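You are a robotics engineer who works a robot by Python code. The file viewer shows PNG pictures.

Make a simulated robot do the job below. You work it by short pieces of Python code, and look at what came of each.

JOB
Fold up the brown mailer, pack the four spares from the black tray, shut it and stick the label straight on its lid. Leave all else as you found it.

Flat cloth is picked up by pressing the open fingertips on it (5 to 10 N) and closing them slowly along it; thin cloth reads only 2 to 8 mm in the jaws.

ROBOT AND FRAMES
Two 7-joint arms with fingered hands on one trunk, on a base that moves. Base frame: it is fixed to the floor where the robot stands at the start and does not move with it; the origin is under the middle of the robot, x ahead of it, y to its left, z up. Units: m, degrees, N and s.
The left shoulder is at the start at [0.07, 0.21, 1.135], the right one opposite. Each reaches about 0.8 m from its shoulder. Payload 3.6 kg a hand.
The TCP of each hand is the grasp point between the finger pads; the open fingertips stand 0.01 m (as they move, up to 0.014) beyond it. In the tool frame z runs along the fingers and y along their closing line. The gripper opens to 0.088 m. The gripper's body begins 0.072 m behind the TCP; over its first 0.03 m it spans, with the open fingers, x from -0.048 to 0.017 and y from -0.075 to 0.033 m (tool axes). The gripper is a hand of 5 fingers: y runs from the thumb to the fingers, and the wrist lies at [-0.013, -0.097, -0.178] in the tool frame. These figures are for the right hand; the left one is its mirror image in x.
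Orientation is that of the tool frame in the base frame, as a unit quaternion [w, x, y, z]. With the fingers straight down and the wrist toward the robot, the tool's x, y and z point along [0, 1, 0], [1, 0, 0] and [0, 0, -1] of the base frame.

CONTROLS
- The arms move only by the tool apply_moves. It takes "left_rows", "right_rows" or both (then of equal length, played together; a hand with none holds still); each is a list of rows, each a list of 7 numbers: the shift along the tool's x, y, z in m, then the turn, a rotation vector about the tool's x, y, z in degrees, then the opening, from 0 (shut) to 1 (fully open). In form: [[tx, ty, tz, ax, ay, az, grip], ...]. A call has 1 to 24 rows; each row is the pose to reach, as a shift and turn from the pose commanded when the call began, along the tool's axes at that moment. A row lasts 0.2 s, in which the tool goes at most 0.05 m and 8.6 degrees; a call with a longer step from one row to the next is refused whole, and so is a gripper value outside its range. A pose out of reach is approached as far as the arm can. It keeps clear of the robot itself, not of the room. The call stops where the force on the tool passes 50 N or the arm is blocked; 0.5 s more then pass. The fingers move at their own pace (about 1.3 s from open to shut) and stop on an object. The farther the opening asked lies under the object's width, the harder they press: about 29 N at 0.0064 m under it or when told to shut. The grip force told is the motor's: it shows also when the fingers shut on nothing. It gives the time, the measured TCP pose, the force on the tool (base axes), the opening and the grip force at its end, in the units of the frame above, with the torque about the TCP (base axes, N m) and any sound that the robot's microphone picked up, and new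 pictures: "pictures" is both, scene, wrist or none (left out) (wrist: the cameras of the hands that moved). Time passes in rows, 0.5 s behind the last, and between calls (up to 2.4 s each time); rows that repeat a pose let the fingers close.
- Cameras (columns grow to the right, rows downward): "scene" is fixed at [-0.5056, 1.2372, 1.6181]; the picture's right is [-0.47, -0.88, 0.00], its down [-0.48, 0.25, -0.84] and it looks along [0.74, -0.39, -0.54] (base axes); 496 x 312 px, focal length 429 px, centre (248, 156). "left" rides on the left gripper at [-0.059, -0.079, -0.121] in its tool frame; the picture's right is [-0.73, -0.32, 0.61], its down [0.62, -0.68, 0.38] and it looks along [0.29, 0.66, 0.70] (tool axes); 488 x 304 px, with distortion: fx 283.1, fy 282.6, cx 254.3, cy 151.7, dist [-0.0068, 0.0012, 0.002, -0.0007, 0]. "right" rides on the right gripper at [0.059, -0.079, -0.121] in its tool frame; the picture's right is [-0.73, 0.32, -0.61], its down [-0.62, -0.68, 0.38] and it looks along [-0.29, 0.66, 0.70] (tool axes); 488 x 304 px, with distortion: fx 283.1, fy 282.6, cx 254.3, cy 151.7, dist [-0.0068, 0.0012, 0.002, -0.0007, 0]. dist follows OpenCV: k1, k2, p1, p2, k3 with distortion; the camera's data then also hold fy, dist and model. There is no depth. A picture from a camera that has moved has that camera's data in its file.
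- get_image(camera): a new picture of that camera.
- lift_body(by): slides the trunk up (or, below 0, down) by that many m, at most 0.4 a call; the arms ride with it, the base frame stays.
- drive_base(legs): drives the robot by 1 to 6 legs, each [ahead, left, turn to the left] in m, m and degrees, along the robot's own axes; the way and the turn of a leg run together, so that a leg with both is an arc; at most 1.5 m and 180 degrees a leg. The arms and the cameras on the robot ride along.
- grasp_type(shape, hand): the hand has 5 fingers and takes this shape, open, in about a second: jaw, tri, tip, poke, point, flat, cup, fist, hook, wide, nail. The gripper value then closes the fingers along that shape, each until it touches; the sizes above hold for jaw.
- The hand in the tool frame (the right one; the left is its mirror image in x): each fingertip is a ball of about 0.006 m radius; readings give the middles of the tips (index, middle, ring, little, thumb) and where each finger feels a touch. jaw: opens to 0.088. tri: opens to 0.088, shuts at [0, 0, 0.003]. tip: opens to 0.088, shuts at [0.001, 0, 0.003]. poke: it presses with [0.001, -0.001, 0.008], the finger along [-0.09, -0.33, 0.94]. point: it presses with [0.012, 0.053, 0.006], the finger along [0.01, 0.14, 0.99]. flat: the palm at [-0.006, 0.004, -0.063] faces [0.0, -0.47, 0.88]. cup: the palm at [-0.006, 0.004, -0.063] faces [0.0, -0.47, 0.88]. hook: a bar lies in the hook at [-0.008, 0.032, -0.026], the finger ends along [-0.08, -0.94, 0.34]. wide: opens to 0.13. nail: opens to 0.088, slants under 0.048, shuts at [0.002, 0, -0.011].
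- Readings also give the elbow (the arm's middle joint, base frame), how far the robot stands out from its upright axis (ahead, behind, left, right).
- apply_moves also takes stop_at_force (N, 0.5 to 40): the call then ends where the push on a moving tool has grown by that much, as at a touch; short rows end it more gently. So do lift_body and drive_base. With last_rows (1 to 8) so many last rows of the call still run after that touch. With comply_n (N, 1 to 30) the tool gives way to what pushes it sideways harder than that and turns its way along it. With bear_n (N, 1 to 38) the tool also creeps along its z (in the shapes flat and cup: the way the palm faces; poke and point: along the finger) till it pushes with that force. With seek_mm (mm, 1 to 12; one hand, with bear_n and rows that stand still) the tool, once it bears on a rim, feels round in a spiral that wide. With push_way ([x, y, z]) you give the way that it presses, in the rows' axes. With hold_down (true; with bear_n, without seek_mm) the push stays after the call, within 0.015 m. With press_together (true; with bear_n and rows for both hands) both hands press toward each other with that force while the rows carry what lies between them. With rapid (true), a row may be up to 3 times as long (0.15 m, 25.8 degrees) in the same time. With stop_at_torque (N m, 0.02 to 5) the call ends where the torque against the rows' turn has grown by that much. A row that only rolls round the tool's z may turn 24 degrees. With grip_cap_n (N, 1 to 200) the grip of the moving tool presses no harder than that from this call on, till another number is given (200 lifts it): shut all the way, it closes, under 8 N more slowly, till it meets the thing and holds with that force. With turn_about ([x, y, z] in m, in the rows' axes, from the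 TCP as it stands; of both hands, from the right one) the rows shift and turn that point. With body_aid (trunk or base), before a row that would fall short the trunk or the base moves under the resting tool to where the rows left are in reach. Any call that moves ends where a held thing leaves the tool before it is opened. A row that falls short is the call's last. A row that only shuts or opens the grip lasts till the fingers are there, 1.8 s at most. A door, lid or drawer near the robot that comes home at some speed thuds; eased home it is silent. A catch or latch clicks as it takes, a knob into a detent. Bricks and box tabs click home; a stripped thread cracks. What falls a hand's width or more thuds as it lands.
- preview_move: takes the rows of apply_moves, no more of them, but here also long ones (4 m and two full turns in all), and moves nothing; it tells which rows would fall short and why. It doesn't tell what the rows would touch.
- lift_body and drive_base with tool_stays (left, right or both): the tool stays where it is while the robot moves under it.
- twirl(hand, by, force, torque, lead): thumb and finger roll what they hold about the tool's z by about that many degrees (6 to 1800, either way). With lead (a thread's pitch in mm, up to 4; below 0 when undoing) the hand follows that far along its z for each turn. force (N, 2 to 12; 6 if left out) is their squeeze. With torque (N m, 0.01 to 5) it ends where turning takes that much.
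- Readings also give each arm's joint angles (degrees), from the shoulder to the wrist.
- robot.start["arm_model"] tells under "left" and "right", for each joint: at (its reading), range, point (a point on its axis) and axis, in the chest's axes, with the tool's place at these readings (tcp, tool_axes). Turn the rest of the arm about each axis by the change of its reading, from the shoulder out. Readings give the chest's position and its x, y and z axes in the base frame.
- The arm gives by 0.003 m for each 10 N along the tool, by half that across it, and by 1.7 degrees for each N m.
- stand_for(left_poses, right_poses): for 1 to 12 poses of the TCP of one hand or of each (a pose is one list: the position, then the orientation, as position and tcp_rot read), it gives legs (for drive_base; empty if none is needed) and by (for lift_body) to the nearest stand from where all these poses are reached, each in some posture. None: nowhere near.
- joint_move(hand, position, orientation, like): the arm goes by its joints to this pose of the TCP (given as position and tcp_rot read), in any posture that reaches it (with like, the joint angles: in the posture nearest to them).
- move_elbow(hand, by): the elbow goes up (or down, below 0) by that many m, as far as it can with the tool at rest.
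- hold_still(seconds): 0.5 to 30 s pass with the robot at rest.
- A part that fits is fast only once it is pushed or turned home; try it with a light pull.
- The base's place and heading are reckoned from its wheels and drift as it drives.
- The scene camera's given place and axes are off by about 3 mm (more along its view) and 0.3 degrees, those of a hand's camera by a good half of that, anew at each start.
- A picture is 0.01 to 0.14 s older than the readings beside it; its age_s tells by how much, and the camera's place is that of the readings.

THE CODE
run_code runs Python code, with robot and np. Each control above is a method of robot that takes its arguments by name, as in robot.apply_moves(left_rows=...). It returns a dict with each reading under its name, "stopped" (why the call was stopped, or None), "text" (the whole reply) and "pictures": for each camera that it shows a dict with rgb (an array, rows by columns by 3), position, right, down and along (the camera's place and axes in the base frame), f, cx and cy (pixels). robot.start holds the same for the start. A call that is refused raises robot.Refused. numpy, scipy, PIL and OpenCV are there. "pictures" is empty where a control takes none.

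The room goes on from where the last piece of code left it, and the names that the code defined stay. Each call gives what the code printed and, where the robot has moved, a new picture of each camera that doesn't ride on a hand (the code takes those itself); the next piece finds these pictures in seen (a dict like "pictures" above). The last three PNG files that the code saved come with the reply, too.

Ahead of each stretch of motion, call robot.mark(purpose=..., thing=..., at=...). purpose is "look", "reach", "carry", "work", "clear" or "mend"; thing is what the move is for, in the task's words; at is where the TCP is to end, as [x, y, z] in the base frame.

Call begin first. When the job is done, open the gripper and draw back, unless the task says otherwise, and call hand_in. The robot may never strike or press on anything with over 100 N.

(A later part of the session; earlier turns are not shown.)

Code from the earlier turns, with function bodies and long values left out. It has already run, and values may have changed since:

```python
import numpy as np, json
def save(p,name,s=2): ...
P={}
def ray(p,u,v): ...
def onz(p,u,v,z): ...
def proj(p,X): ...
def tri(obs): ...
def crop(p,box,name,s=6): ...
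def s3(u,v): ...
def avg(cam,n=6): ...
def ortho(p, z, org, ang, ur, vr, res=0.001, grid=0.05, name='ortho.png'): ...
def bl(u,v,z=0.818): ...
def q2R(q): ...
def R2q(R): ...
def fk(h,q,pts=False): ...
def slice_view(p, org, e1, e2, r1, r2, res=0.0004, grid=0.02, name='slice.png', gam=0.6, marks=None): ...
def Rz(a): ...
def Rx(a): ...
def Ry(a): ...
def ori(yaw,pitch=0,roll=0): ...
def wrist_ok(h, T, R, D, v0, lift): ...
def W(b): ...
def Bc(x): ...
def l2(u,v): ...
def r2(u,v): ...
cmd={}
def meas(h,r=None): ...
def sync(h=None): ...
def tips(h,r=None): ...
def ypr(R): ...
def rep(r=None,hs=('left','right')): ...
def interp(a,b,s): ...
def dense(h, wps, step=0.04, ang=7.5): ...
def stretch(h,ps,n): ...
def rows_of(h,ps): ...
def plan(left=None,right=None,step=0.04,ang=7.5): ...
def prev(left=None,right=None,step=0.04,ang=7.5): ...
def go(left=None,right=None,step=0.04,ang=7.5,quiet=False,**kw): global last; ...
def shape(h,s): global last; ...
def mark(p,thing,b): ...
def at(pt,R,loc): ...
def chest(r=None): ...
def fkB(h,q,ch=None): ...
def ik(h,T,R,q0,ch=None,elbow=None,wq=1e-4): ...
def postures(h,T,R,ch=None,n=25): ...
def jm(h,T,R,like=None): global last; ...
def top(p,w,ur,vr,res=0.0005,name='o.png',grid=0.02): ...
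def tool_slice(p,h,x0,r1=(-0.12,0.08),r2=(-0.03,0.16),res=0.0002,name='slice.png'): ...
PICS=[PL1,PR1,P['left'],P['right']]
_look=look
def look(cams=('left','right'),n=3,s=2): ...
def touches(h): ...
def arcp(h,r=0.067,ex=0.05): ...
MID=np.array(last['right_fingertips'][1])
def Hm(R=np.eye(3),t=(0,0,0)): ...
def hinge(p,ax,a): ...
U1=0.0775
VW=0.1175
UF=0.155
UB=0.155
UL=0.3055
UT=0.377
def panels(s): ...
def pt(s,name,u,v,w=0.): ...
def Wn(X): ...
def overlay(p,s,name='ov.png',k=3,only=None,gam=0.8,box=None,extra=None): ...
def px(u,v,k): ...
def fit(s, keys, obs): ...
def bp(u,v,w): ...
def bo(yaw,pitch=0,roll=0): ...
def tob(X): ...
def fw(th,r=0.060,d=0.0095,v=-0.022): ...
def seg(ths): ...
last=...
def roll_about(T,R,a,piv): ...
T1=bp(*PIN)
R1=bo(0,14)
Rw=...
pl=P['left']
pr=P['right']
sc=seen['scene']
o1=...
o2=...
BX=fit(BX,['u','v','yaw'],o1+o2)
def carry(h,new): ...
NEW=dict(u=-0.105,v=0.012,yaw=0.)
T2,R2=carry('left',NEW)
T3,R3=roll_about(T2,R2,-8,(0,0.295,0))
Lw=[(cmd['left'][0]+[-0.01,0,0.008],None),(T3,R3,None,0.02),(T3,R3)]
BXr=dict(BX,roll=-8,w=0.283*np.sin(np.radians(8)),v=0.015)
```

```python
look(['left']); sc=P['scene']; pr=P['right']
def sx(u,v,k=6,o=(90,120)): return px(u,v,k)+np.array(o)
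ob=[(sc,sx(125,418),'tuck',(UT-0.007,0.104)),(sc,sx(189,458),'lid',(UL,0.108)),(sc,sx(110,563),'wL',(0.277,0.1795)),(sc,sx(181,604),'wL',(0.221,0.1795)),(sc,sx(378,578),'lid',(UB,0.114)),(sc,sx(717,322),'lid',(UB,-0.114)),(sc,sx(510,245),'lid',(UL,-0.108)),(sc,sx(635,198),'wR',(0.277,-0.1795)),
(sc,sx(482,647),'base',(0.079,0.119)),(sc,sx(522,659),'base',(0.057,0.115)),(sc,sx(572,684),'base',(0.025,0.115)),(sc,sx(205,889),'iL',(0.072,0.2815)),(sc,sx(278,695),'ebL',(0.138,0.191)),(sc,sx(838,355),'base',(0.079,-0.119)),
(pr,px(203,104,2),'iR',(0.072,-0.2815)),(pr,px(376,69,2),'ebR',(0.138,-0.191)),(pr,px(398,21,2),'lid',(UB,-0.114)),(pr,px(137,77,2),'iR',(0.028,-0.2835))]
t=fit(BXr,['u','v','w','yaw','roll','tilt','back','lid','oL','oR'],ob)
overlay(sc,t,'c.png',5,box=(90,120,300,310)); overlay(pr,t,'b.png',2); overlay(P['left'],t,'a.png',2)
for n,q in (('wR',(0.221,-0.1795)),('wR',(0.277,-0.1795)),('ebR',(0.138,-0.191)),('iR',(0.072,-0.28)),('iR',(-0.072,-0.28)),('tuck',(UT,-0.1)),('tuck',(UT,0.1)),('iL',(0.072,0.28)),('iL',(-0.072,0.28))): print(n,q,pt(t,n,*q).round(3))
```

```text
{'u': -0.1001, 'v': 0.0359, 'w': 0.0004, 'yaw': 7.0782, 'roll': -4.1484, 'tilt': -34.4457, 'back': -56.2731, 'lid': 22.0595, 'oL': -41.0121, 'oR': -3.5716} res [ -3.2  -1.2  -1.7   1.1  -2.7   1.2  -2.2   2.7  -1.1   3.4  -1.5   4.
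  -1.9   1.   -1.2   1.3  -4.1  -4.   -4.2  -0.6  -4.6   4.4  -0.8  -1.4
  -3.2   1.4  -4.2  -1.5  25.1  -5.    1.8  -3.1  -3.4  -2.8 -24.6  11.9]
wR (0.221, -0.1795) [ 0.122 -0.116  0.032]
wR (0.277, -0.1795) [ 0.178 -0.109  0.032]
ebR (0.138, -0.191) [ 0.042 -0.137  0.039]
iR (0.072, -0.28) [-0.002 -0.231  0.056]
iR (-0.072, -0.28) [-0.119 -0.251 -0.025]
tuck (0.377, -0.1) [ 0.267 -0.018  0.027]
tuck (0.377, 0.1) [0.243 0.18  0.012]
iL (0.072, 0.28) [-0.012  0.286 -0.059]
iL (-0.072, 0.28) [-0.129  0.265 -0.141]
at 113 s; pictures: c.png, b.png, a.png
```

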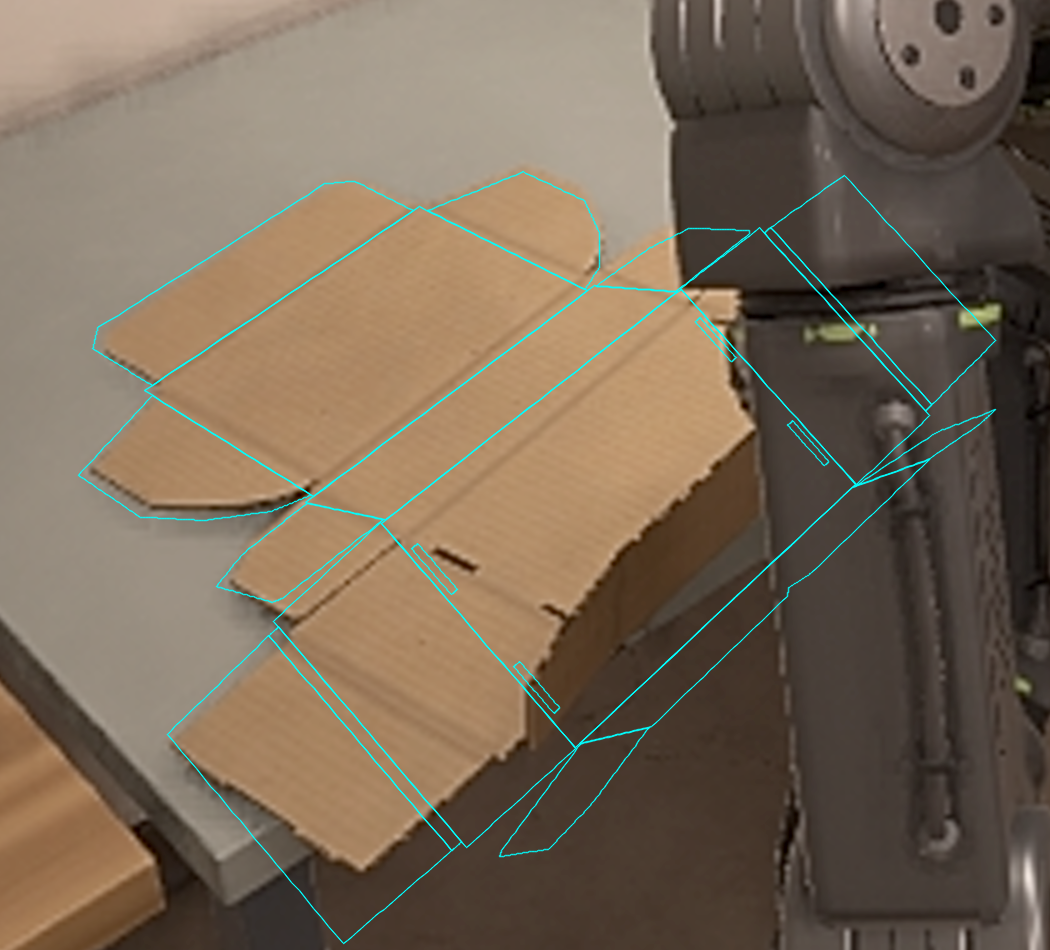

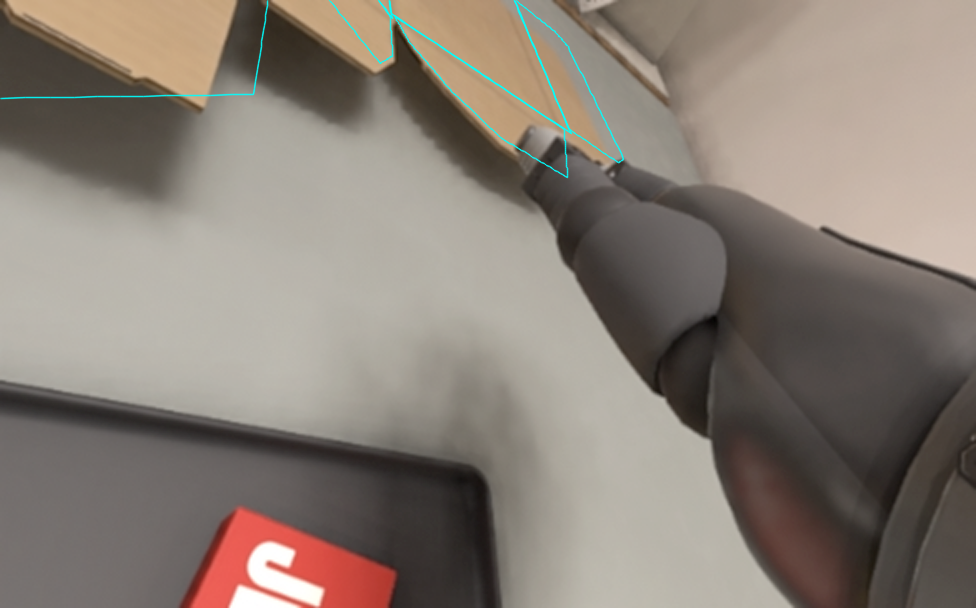

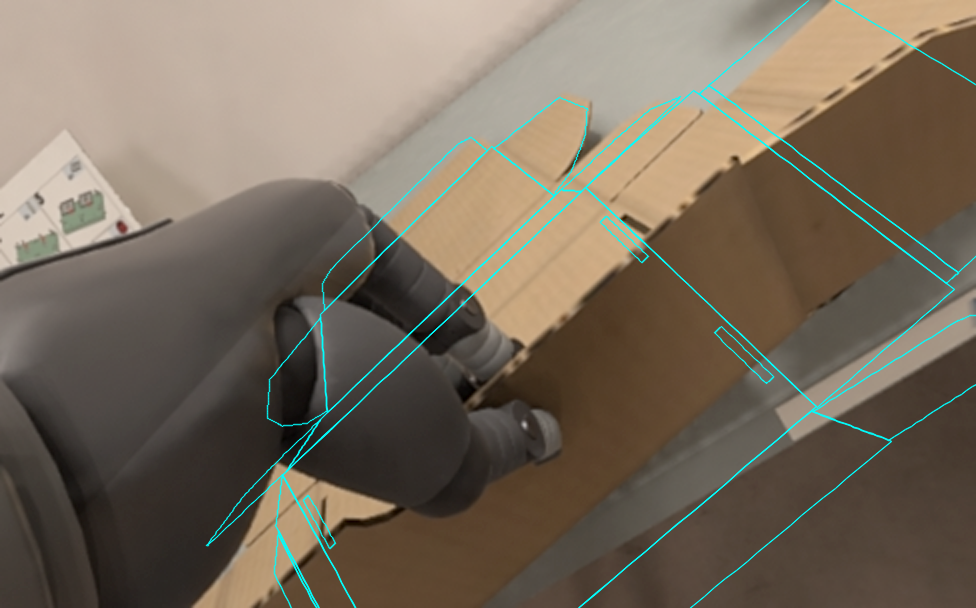

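```python
pl=P['left']
ob[-1]=(pr,px(140,76,2),'iR',(0.055,-0.2825))
ob+=[(pl,px(590,98,2),'wR',(0.221,-0.1795)),(pl,px(608,203,2),'base',(0.079,-0.118)),(pl,px(626,216,2),'base',(0.057,-0.115)),(pl,px(736,160,2),'front',(-UF,-VW)),(pl,px(808,312,2),'front',(-U1,-VW,-0.003)),(pl,px(400,508,2),'front',(-UF,-0.0105))]
t=fit(BXr,['u','v','w','yaw','roll','tilt','back','lid','front'],ob)
overlay(sc,t,'c.png',5,box=(90,120,300,310)); overlay(pr,t,'b.png',2); overlay(P['left'],t,'a.png',2)
for n,q in (('wR',(0.221,-0.1795)),('wR',(0.277,-0.1795)),('ebR',(0.138,-0.191)),('iR',(0.072,-0.28)),('iR',(-0.072,-0.28)),('tuck',(UT,-0.1)),('tuck',(UT,0.1)),('iL',(0.072,0.28)),('iL',(-0.072,0.28))): print(n,q,pt(t,n,*q).round(3))
```

```text
{'u': -0.1136, 'v': 0.0287, 'w': 0.0333, 'yaw': 6.582, 'roll': -5.5701, 'tilt': 9.3105, 'back': 6.7205, 'lid': 0.2313, 'front': 64.4333} res [-0.1 -1.   0.9  0.6  0.1  0.5  0.1  1.4  0.5  1.1 -0.2  1.1  0.1 -0.2
  0.5 -0.5  0.1  1.6 -0.1  1.3 -0.5  1.  -0.8  2.  -0.7  0.9 -1.1  3.
  1.4  0.6  3.5  2.4  1.3 -0.4  0.6 -3.9  1.7 -1.3  3.6  1.5  0.2  1.3
  5.3  2.1 -0.7  2.8 -3.9 -5. ]
wR (0.221, -0.1795) [ 0.125 -0.125  0.035]
wR (0.277, -0.1795) [ 0.181 -0.119  0.033]
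ebR (0.138, -0.191) [ 0.044 -0.146  0.04 ]
iR (0.072, -0.28) [-0.011 -0.241  0.052]
iR (-0.072, -0.28) [-0.152 -0.255  0.075]
tuck (0.377, -0.1) [ 0.271 -0.03   0.021]
tuck (0.377, 0.1) [0.249 0.168 0.002]
iL (0.072, 0.28) [-0.075  0.313 -0.002]
iL (-0.072, 0.28) [-0.216  0.299  0.021]
at 113 s; pictures: c.png, b.png, a.png
```

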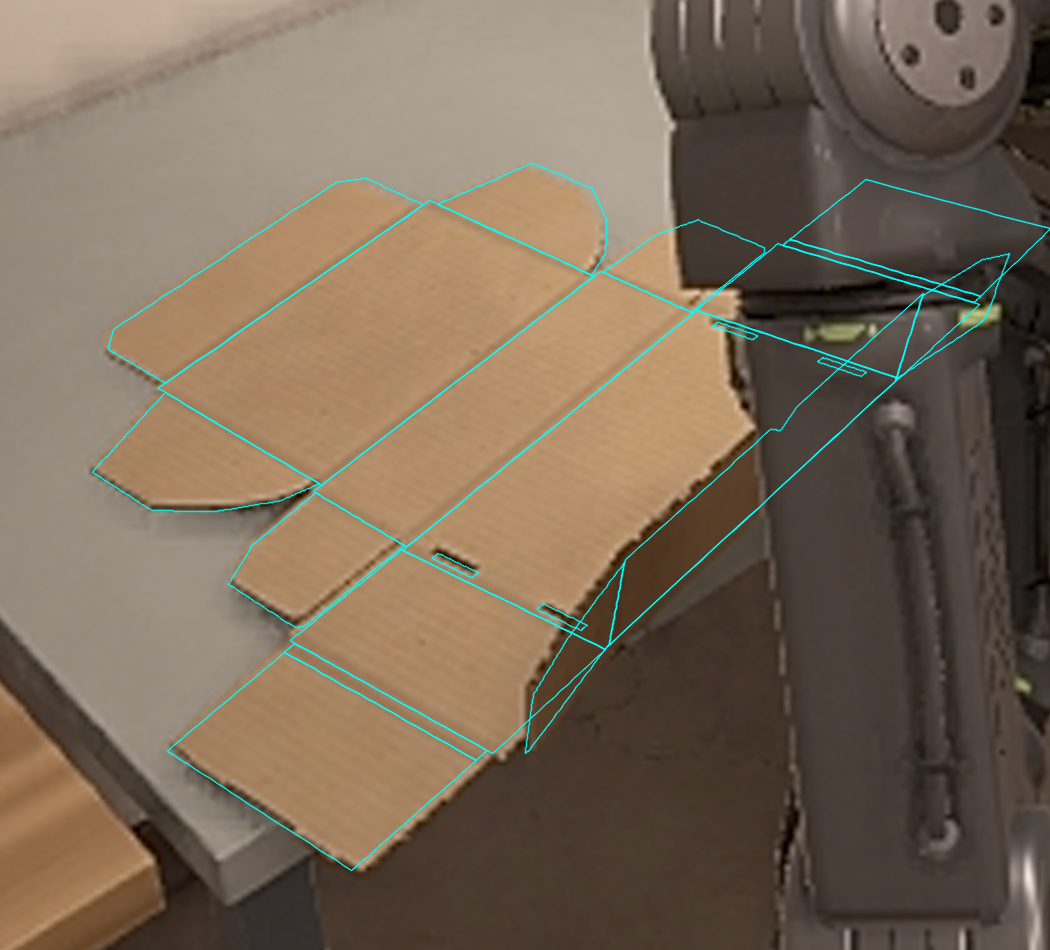

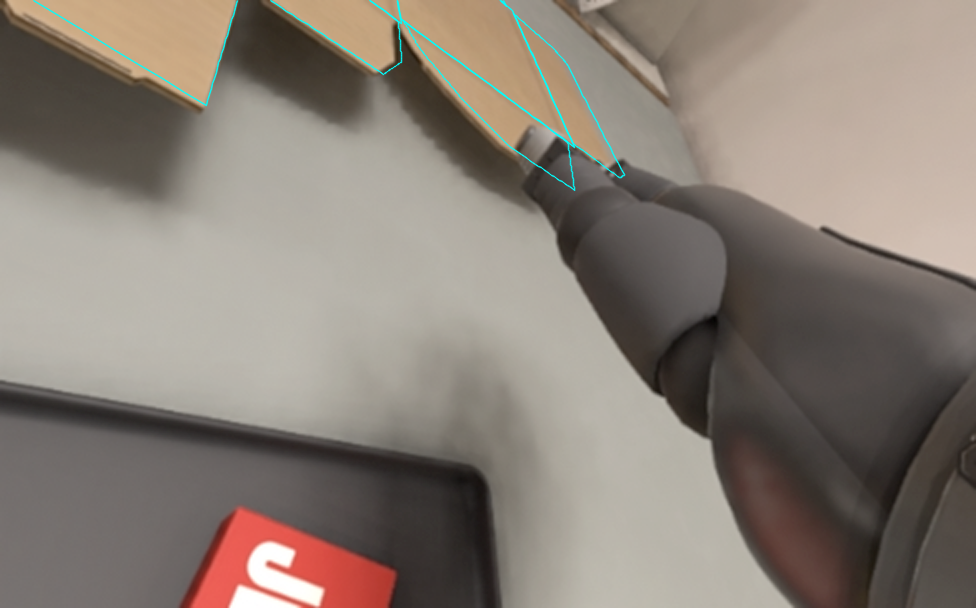

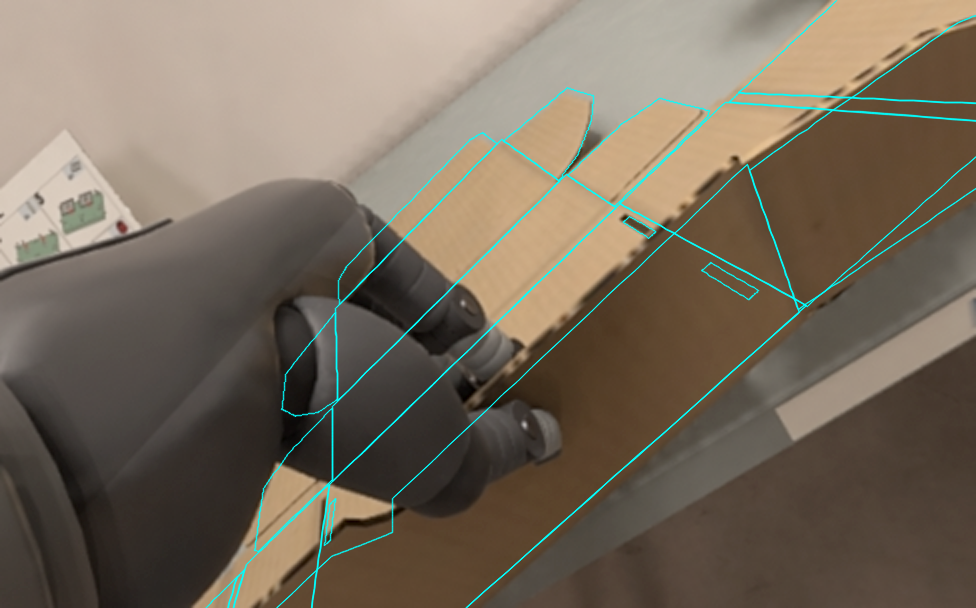

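```python
def look(cams=('left','right'),n=3,s=2):
    _look(cams,n,s)
    for c in cams: P[c]['cam']=c; P[c]['t']=last['t']; P[c]['r']={k:v for k,v in last.items() if k!='pictures'}; PICS.append(P[c])
BXr=t
T,R=cmd['left']; T4=T+[0.0,-0.013,0.004]; R4=Rz(-7)@Rx(-1.5)@R
RRw=ori(70,17)
Rw=[(at((0.125,-0.215,0.04),RRw,MID),RRw),(at((0.13,-0.205,0.0115),RRw,MID),RRw,None,0.015)]
prev([(T4,R4)],Rw)
mark('reach','lid of the brown mailer',Rw[-1][0])
go([(T4,R4)],Rw,step=0.02,ang=2.5)
print(tips('right').round(4))
look(['left','right','scene'])
t=dict(BXr,yaw=0,v=0.008,u=-0.107,w=0.037,roll=-6.5)
overlay(P['scene'],t,'c.png',5,box=(90,120,300,310)); overlay(P['right'],t,'b.png',2); overlay(P['left'],t,'a.png',2)
```

```text
5 rows; every row is in reach
left fingertips at the last pose, as now bent (base frame): [[0.275, 0.798, 0.927], [0.271, 0.813, 0.925], [0.267, 0.826, 0.925], [0.264, 0.839, 0.933], [0.265, 0.801, 0.925]]
right fingertips at the last pose, as now bent (base frame): [[0.609, 0.718, 0.833], [0.629, 0.725, 0.832], [0.647, 0.715, 0.828], [0.664, 0.695, 0.837], [0.583, 0.681, 0.842]]
t 115.1 stopped: None
  left T [-0.1919 -0.0298  0.1094] ypr [-10.1  14.7  -9.7] F [ 0.1 -0.3 -0.6] w 0.0 ff 29.0 q [-25, 20, -51, 140, -37, -64, 48] elb [-0.5   0.26  0.19]
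  right T [ 0.0916 -0.2766 -0.0286] ypr [70.2 17.   0.4] F [0.1 0.6 0. ] w 0.0 ff 0.0 q [40, 26, -38, 30, 108, -65, -105] elb [-0.19 -0.37  0.26]
  | left_touch: [[-0.0054, -0.0006, 0.0027], [0.0083, -0.0034, 0.0013], [0.0214, -0.008, -0.0017], -, [0.0, -0.0046, 0.0018]]
  | left joints allow a turn about the tool's z of: [290.0, -30.0]
  | right joints allow a turn about the tool's z of: [40.0, 0.0]
[[ 0.1068 -0.2052  0.0157]
 [ 0.1277 -0.2038  0.013 ]
 [ 0.1425 -0.2196  0.0094]
 [ 0.1519 -0.2427  0.0182]
 [ 0.071  -0.2339  0.0241]]
at 115 s; pictures: scene, c.png, b.png, a.png
```

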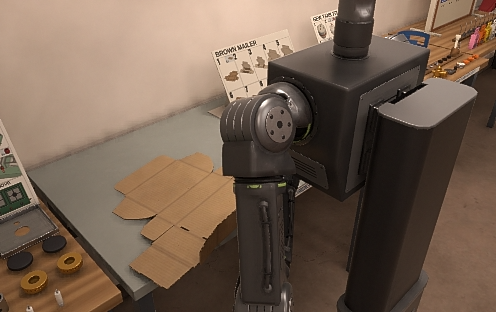

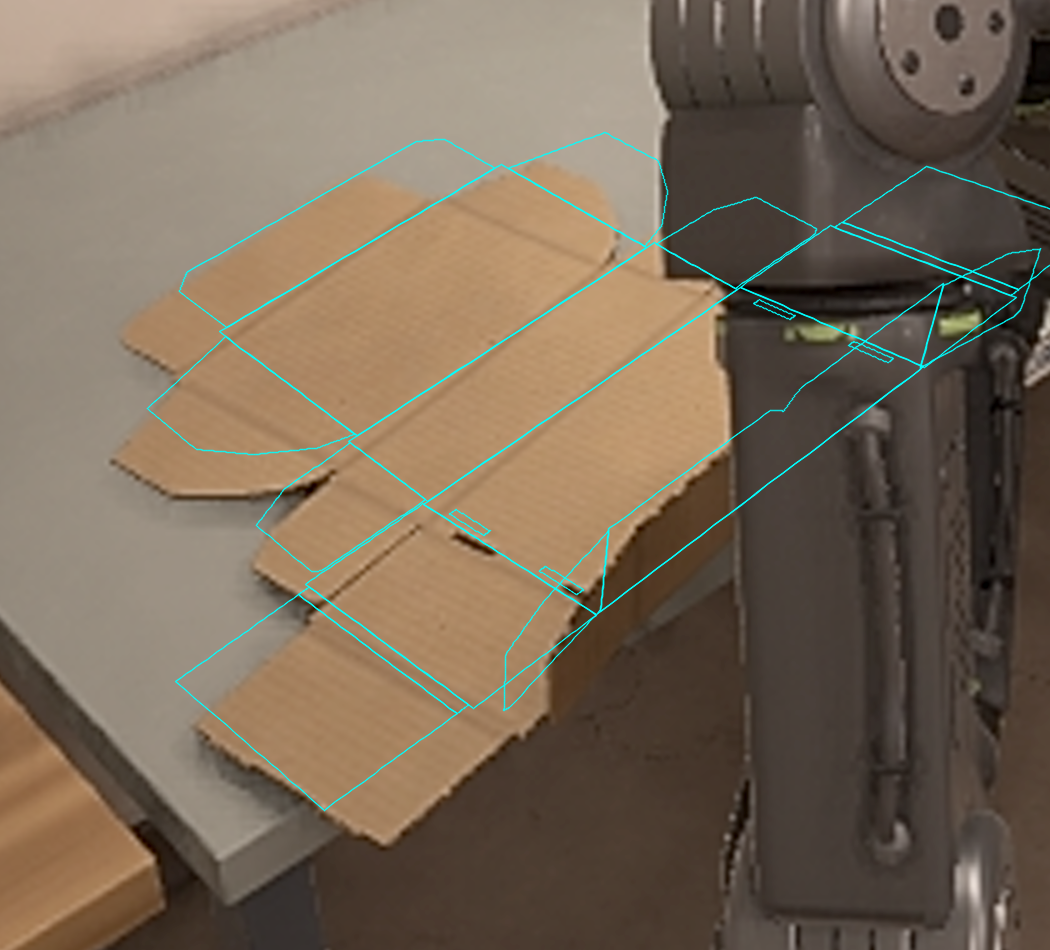

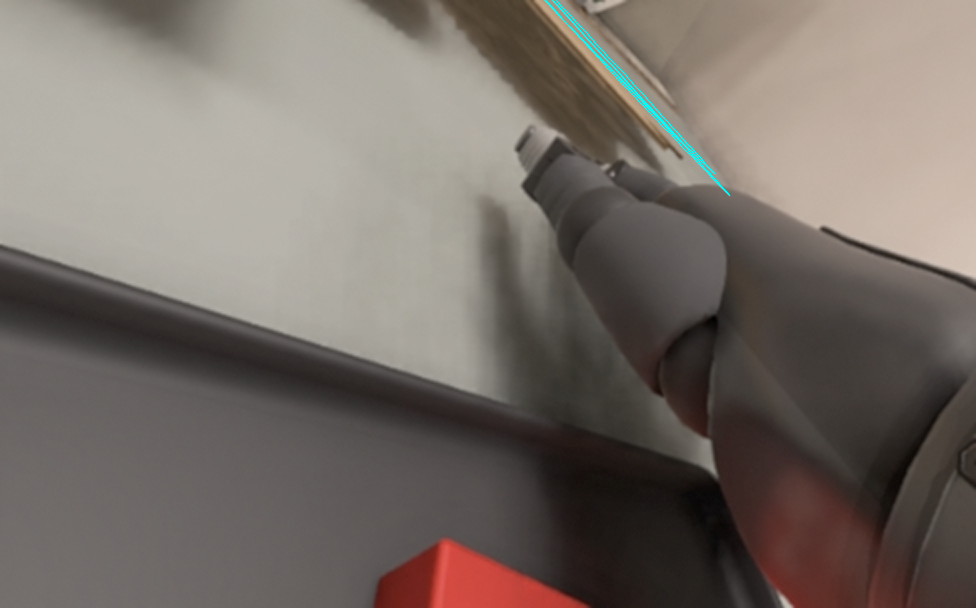

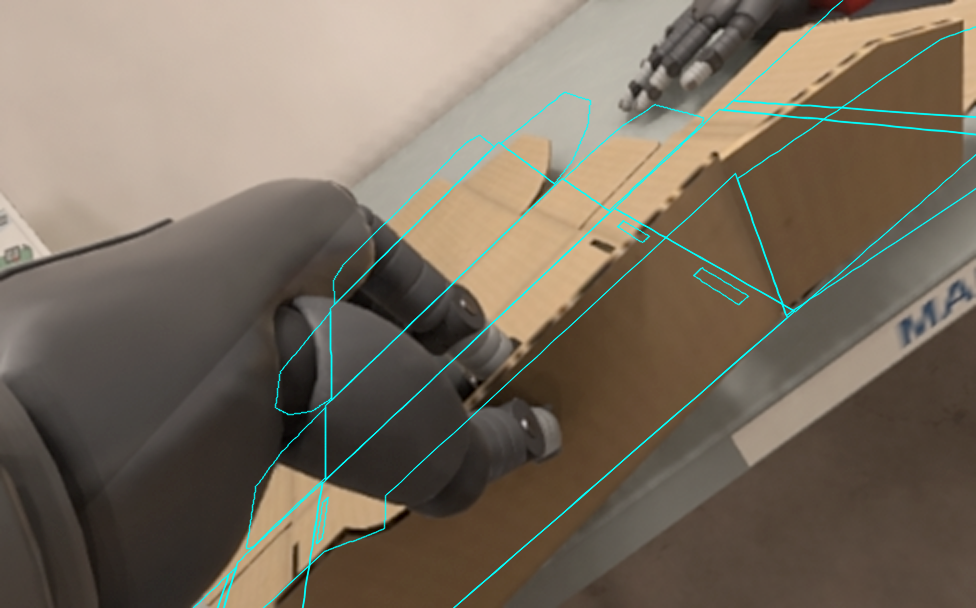

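```python
sc=P['scene'];pl=P['left'];pr=P['right']
def s5(u,v): return sx(u,v,5)
ob=[(sc,s5(120,336),'tuck',(UT-0.007,0.104)),(sc,s5(174,372),'lid',(UL,0.108)),(sc,s5(110,460),'wL',(0.277,0.1795)),(sc,s5(170,494),'wL',(0.221,0.1795)),(sc,s5(333,470),'lid',(UB,0.114)),(sc,s5(612,258),'lid',(UB,-0.114)),(sc,s5(440,200),'lid',(UL,-0.108)),(sc,s5(540,162),'wR',(0.277,-0.1795)),
(sc,s5(420,524),'base',(0.079,0.119)),(sc,s5(455,534),'base',(0.057,0.115)),(sc,s5(495,553),'base',(0.025,0.115)),(sc,s5(196,724),'iL',(0.072,0.2815)),(sc,s5(385,845),'iL',(-0.072,0.2815)),(sc,s5(253,567),'ebL',(0.138,0.191)),
(pl,px(548,138,2),'wR',(0.221,-0.1795)),(pl,px(524,136,2),'wR',(0.277,-0.1795)),(pl,px(577,231,2),'base',(0.079,-0.118)),(pl,px(594,241,2),'base',(0.057,-0.115)),(pl,px(716,155,2),'front',(-UF,-VW)),(pl,px(797,308,2),'front',(-U1,-VW,-0.003)),(pl,px(783,33,2),'iR',(0.072,-0.2815)),(pl,px(405,508,2),'front',(-UF,-0.0105))]
BXr=t=fit(BXr,['u','v','w','yaw','roll','tilt','back','front'],ob)
overlay(pr,t,'b.png',2); overlay(P['left'],t,'a.png',2)
for n,q in (('wR',(0.19,-0.16)),('wR',(0.221,-0.1795)),('wR',(0.277,-0.1795)),('ebR',(0.138,-0.191)),('iR',(0.072,-0.28)),('iR',(-0.072,-0.28)),('tuck',(UT,-0.1)),('tuck',(UT,0.1)),('iL',(0.072,0.28)),('iL',(-0.072,0.28))): print(n,q,pt(t,n,*q).round(3))
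```

```text
{'u': -0.1175, 'v': 0.0174, 'w': 0.0383, 'yaw': 7.3197, 'roll': -5.1263, 'tilt': 8.5604, 'back': 4.5406, 'front': 68.4464} res [-0.2  1.4  0.9  1.9 -0.   1.5  0.   1.8  0.7  1.5 -0.4  1.5 -0.5  0.2
  0.6 -0.4  0.5  1.9  0.1  1.6  0.3  1.6 -0.9  2.4 -0.4  1.9 -0.8  1.2
  0.5 -1.8 -0.9 -3.4  0.9 -0.2 -1.   0.3  6.   0.5 -5.2  5.8 -0.3 -3.1
 -2.5 -5.3]
wR (0.19, -0.16) [ 0.09  -0.118  0.036]
wR (0.221, -0.1795) [ 0.124 -0.134  0.036]
wR (0.277, -0.1795) [ 0.179 -0.127  0.032]
ebR (0.138, -0.191) [ 0.043 -0.155  0.043]
iR (0.072, -0.28) [-0.011 -0.251  0.056]
iR (-0.072, -0.28) [-0.153 -0.267  0.077]
tuck (0.377, -0.1) [ 0.268 -0.036  0.019]
tuck (0.377, 0.1) [0.243 0.161 0.001]
iL (0.072, 0.28) [-0.082  0.302  0.006]
iL (-0.072, 0.28) [-0.224  0.286  0.027]
at 115 s; pictures: b.png, a.png
```

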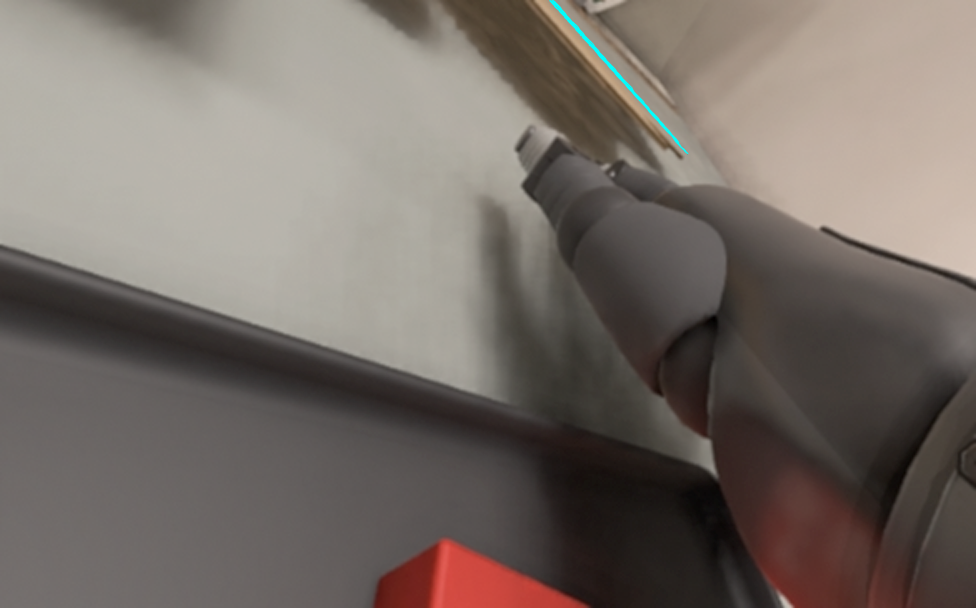

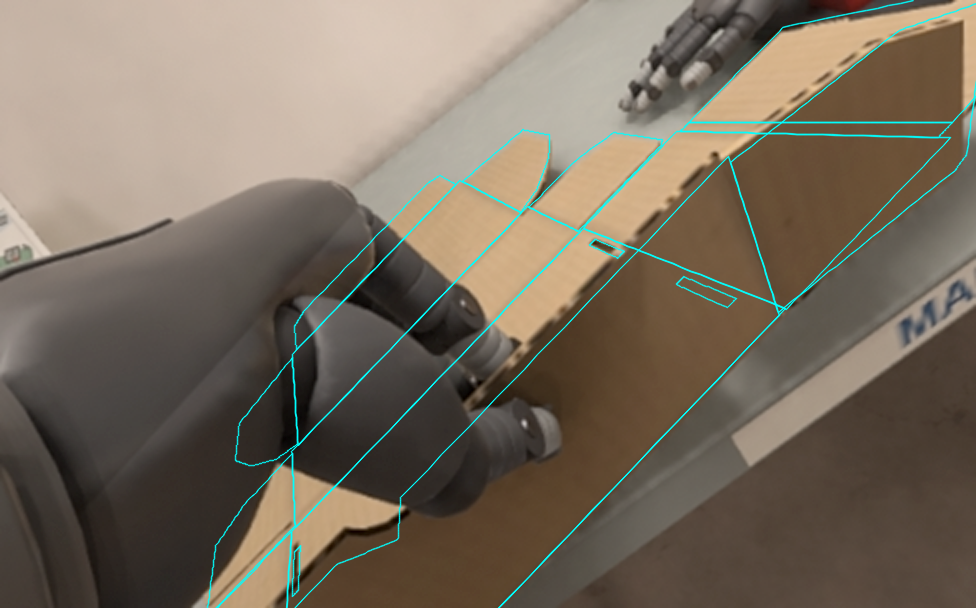

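```python
RRw=ori(73,9)
Rw=[(at((0.135,-0.17,0.0115),RRw,MID),RRw),(at((0.142,-0.106,0.0105),RRw,MID),RRw,None,0.015)]
prev(None,Rw); go(right=Rw); print(tips('right').round(4))
look(['left'])
T=np.array([-0.194,-0.028,0.061]); R=ori(3,14)
mark('carry','brown mailer',T)
go(left=[(T,R,None,0.012),(T,R)],ang=3)
look(['left','scene'])
t=dict(BX,u=-0.108,v=0.016,yaw=7,back=7)
overlay(P['scene'],t,'c.png',5,box=(90,120,300,310)); overlay(P['left'],t,'a.png',2)
```

```text
7 rows; every row is in reach
right fingertips at the last pose, as now bent (base frame): [[0.593, 0.816, 0.833], [0.612, 0.824, 0.831], [0.631, 0.814, 0.828], [0.649, 0.797, 0.84], [0.569, 0.779, 0.847]]
t 117.1 stopped: None
  left T [-0.1913 -0.0283  0.1087] ypr [-10.1  14.6  -9.7] F [ 0.7  1.3 -0.4] w 0.0 ff 29.2 q [-25, 21, -51, 139, -37, -64, 48] elb [-0.5   0.26  0.19]
  right T [ 0.1059 -0.186  -0.0194] ypr [72.9  8.9  0.6] F [ 0.7 -0.6 -0.2] w 0.0 ff 0.0 q [41, 21, -47, 44, 95, -56, -84] elb [-0.18 -0.35  0.26]
  | left_touch: [[-0.0063, -0.0004, 0.0027], [0.0077, -0.0036, 0.0019], -, -, [-0.0001, -0.0051, 0.0014]]
  | right_touch: [-, [-0.006, 0.0683, -0.0471], -, -, -]
  | right joints allow a turn about the tool's z of: [30.0, -10.0]
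[[ 0.1195 -0.1087  0.0143]
 [ 0.1398 -0.1072  0.0098]
 [ 0.1556 -0.1222  0.0082]
 [ 0.1665 -0.1435  0.0194]
 [ 0.0856 -0.1375  0.0282]]
t 119.0 stopped: None
  left T [-0.1949 -0.0287  0.0602] ypr [ 3.1 14.3 -0.3] F [-0.7 -0.1 -0.2] w 0.0 ff 28.9 q [-29, 10, -52, 126, -58, -68, 56] elb [-0.52  0.2   0.19]
  right T [ 0.1058 -0.186  -0.0194] ypr [73.   9.1  0.4] F [-0.3  0.1  0.7] w 0.0 ff 0.1 q [41, 21, -47, 44, 95, -56, -84] elb [-0.18 -0.35  0.26]
  | left_touch: [[-0.0053, -0.0009, 0.0028], [0.008, -0.0032, 0.0024], [0.0206, -0.0054, -0.0001], -, [0.0012, -0.0053, 0.0019]]
  | left joints allow a turn about the tool's z of: [270.0, -20.0]
at 119 s; pictures: scene, scene.png, c.png, a.png
```

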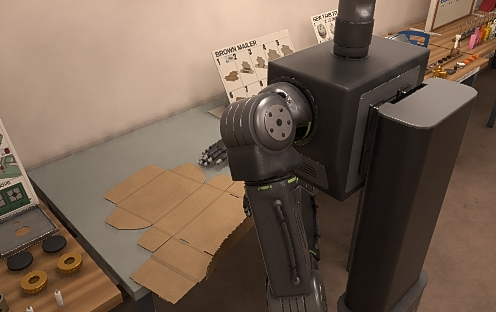

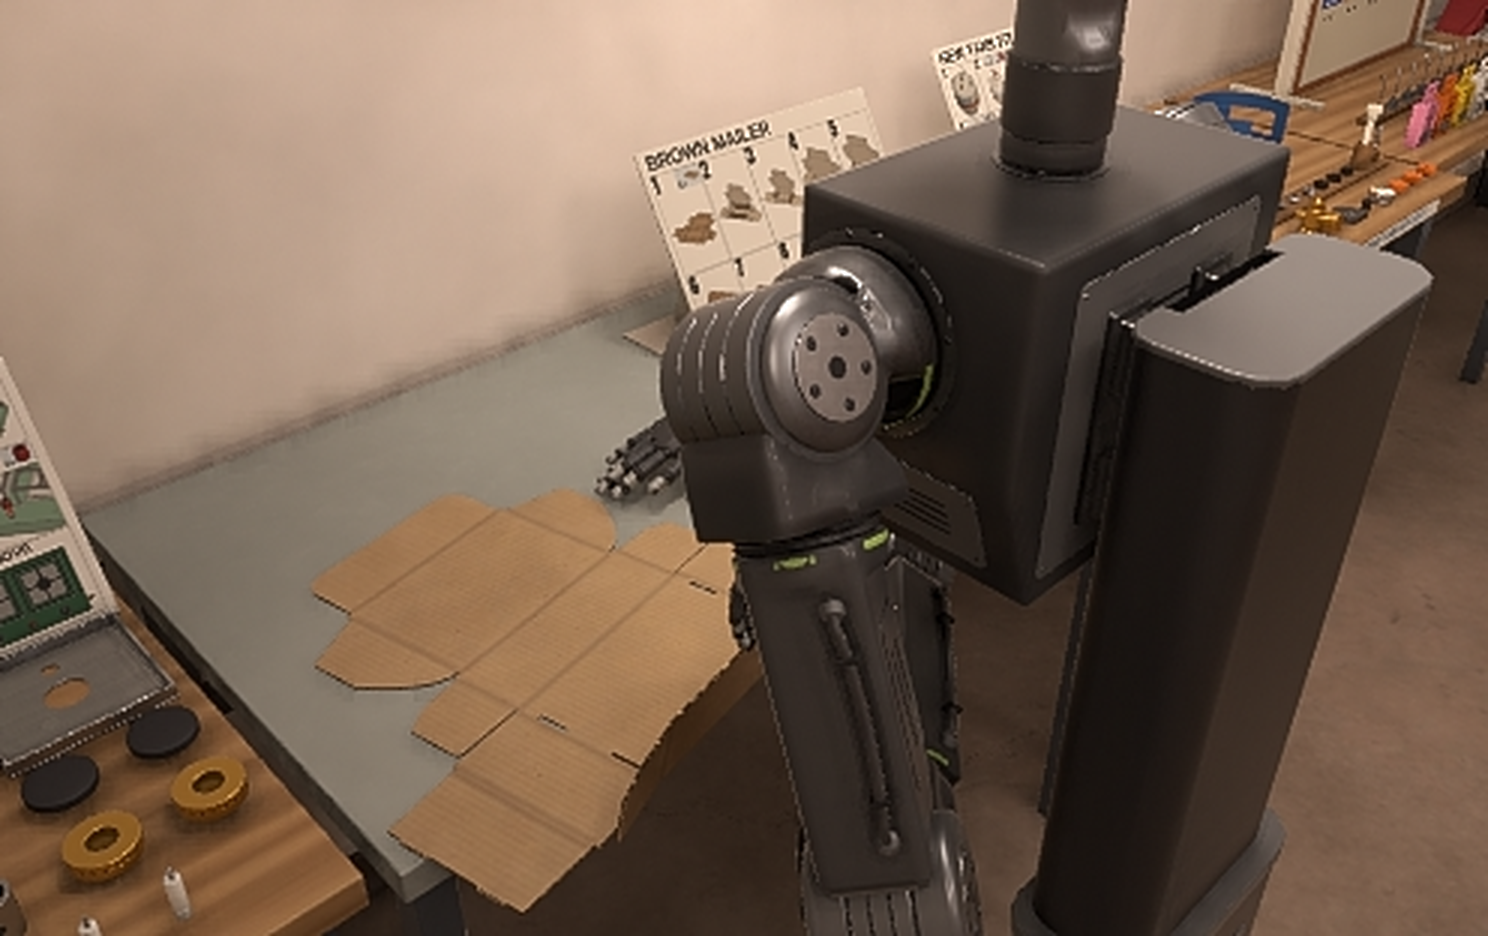

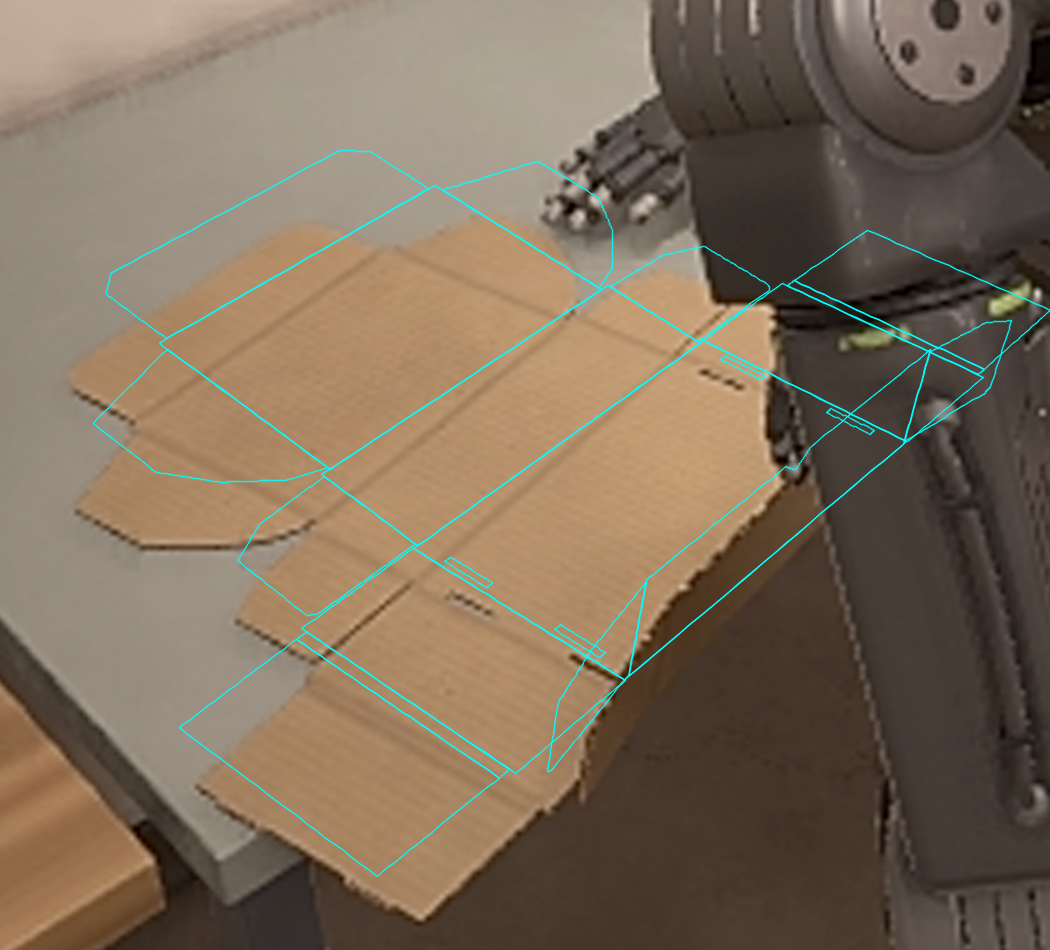

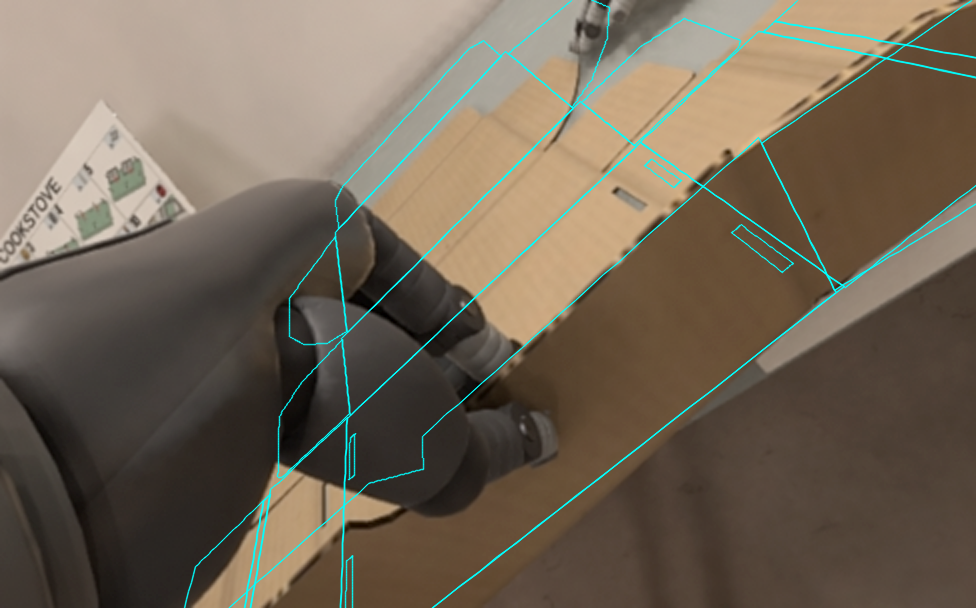

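```python
sc=P['scene'];pl=P['left']
ob=[(sc,s5(70,386),'tuck',(UT-0.007,0.104)),(sc,s5(133,422),'lid',(UL,0.108)),(sc,s5(76,510),'wL',(0.277,0.1795)),(sc,s5(139,545),'wL',(0.221,0.1795)),(sc,s5(314,522),'lid',(UB,0.114)),(sc,s5(574,310),'lid',(UB,-0.114)),(sc,s5(390,250),'lid',(UL,-0.108)),(sc,s5(490,210),'wR',(0.277,-0.1795)),
(sc,s5(411,582),'base',(0.079,0.119)),(sc,s5(451,594),'base',(0.057,0.115)),(sc,s5(494,613),'base',(0.025,0.115)),(sc,s5(196,786),'iL',(0.072,0.2815)),(sc,s5(421,919),'iL',(-0.072,0.2815)),(sc,s5(236,620),'ebL',(0.138,0.191)),(sc,s5(701,372),'base',(0.057,-0.115))]
a=fit(BX,['u','v','yaw'],ob)
b=fit(BX,['u','v','yaw'],[(pl,px(615,190,2),'base',(0.057,-0.115)),(pl,px(643,208,2),'base',(0.025,-0.115)),(pl,px(604,169,2),'base',(0.079,-0.118)),(pl,px(545,149,2),'lid',(UB,-0.114)),(pl,px(576,62,2),'wR',(0.221,-0.1795))])
BX.update(u=b['u'],v=b['v'],yaw=b['yaw'])
def stand(du,dv,dyaw,dz=0):
    c,Rc=chest(); return c+[du,dv,dz],Rz(dyaw)@Rc
def chk(h,T,R,ch=None,q0=None):
    q,e,el=ik(h,np.array(T),R,q0 if q0 is not None else last[h+'_joint angles'],ch); print(h,q.round().astype(int).tolist(),round(e,4),el.round(2)); return q
ch=stand(0.03,0,14)
RRw=bo(72,23); chk('right',at(bp(0.25,-0.135,0.018),RRw,MID),RRw,ch); chk('right',at(bp(0.25,-0.22,0.018),RRw,MID),RRw,ch)
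RRw=bo(72,30); chk('right',at(bp(0.25,-0.135,0.04),RRw,MID),RRw,ch)
chk('left',(-0.192,-0.025,0.125),Rx(-14)@ori(3,18),ch); chk('left',(-0.192,-0.025,0.06),ori(7,14),ch)
```

```text
{'u': -0.1185, 'v': 0.027, 'yaw': 12.3123} res [-0.8 -1.   0.4 -0.  -0.8 -0.4  0.6  0.1  0.3  0.2 -0.2  1.7 -0.6 -0.4
  0.2  0.2  0.5 -0.2 -0.3 -0.3  0.4  0.6 -0.2 -0.4  0.2  0.5 -0.1 -0.4
  0.1 -0.3]
{'u': -0.1177, 'v': 0.0291, 'yaw': 13.0952} res [-0.4 -1.1  0.7 -0.8 -1.8  1.9  1.3 -0.3  1.1  1.2]
right [34, 25, -33, 36, 109, -65, -108] 0.0 [-0.11 -0.3   0.24]
right [44, 26, -37, 11, 116, -75, -122] 0.0138 [-0.08 -0.3   0.28]
right [35, 24, -29, 31, 113, -70, -113] 0.0 [-0.11 -0.29  0.24]
left [-29, 15, -59, 137, -48, -61, 53] 0.0 [-0.55  0.2   0.19]
left [-29, 8, -59, 122, -59, -65, 53] 0.0 [-0.55  0.17  0.19]
at 119 s; pictures: none, as the robot has not moved
```

```python
RRw=ori(78,14)
mark('mend','lid of the brown mailer',at((0.125,-0.16,0.045),RRw,MID))
go(right=[(at((0.125,-0.16,0.045),RRw,MID),RRw)],quiet=True)
last=robot.drive_base(legs=[[0.046,-0.006,14]],tool_stays='both'); sync(); rep()
print(chest()[0],last['robot x, y, heading'])
RRw=bo(72,23)
Lw=[((-0.190,-0.026,0.125),Rx(-14)@ori(-2,16))]
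Rw=[(at(bp(0.25,-0.205,0.035),RRw,MID),RRw),(at(bp(0.25,-0.205,0.02),RRw,MID),RRw)]
prev(Lw,Rw)
```

```text
t 122.7 stopped: None
  left T [-0.1964 -0.0284  0.0609] ypr [ 3.2 14.1  0.2] F [ 0.2 -0.3  0.1] w 0.0 ff 28.6 q [-30, 12, -61, 124, -60, -64, 52] elb [-0.54  0.18  0.19]
  right T [ 0.0944 -0.241   0.0055] ypr [77.9 14.   0. ] F [ 0.6 -0.3 -0.1] w 0.0 ff 0.1 q [12, 54, -32, 75, 114, -52, -89] elb [-0.18 -0.44  0.28]
  | left_touch: [[-0.0057, -0.0007, 0.0026], [0.0081, -0.0032, 0.0031], [0.0223, -0.0054, -0.0028], -, [0.0015, -0.0053, 0.0015]]
[-0.41433771 -0.04146051  0.4652    ] [0.061, 0.7271, 30.1]
4 rows; every row is in reach
left fingertips at the last pose, as now bent (base frame): [[0.277, 0.803, 0.943], [0.273, 0.815, 0.939], [0.266, 0.829, 0.94], [0.26, 0.841, 0.946], [0.267, 0.804, 0.94]]
right fingertips at the last pose, as now bent (base frame): [[0.629, 0.812, 0.841], [0.646, 0.825, 0.84], [0.666, 0.819, 0.837], [0.688, 0.804, 0.844], [0.613, 0.769, 0.846]]
at 123 s; pictures: scene
```

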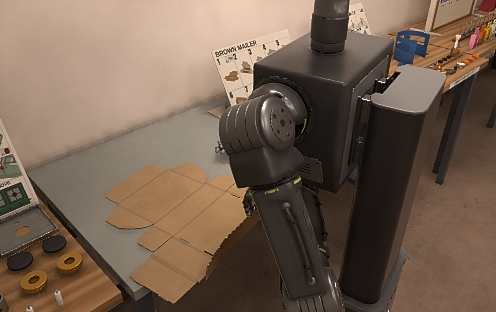

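```python
mark('mend','brown mailer',Lw[0][0])
go(Lw,Rw,step=0.015,ang=3)
print(tips('right').round(4))
look(['left','right','scene'])
t=dict(BXr,u=-0.125,v=0.03,yaw=10,w=0.05,tilt=11,roll=-8)
overlay(P['scene'],t,'c.png',5,box=(90,120,300,310)); overlay(P['right'],t,'b.png',2); overlay(P['left'],t,'a.png',2)
```

```text
t 124.8 stopped: None
  left T [-0.1904 -0.0255  0.1244] ypr [ -2.1  16.7 -13.8] F [ 0.2  0.1 -1.1] w 0.0 ff 29.4 q [-29, 18, -60, 139, -45, -60, 49] elb [-0.55  0.22  0.2 ]
  right T [ 0.1562 -0.1916 -0.0304] ypr [84.9 23.2 -0.1] F [-0.5  0.7 -0.2] w 0.0 ff 0.0 q [37, 29, -33, 24, 114, -74, -116] elb [-0.09 -0.32  0.26]
  | left_touch: [[-0.0058, -0.0014, 0.0031], [0.0088, -0.003, 0.0027], [0.0218, -0.0055, -0.0022], -, [0.0012, -0.0051, 0.0016]]
  | right_touch: [-, [-0.0058, 0.0945, -0.0149], -, -, -]
  | left joints allow a turn about the tool's z of: [250.0, -10.0]
  | right joints allow a turn about the tool's z of: [50.0, 0.0]
[[ 0.152  -0.1237  0.0213]
 [ 0.1717 -0.1172  0.019 ]
 [ 0.1903 -0.1279  0.0153]
 [ 0.2051 -0.1488  0.0221]
 [ 0.1245 -0.1611  0.0253]]
at 125 s; pictures: scene, c.png, b.png, a.png
```

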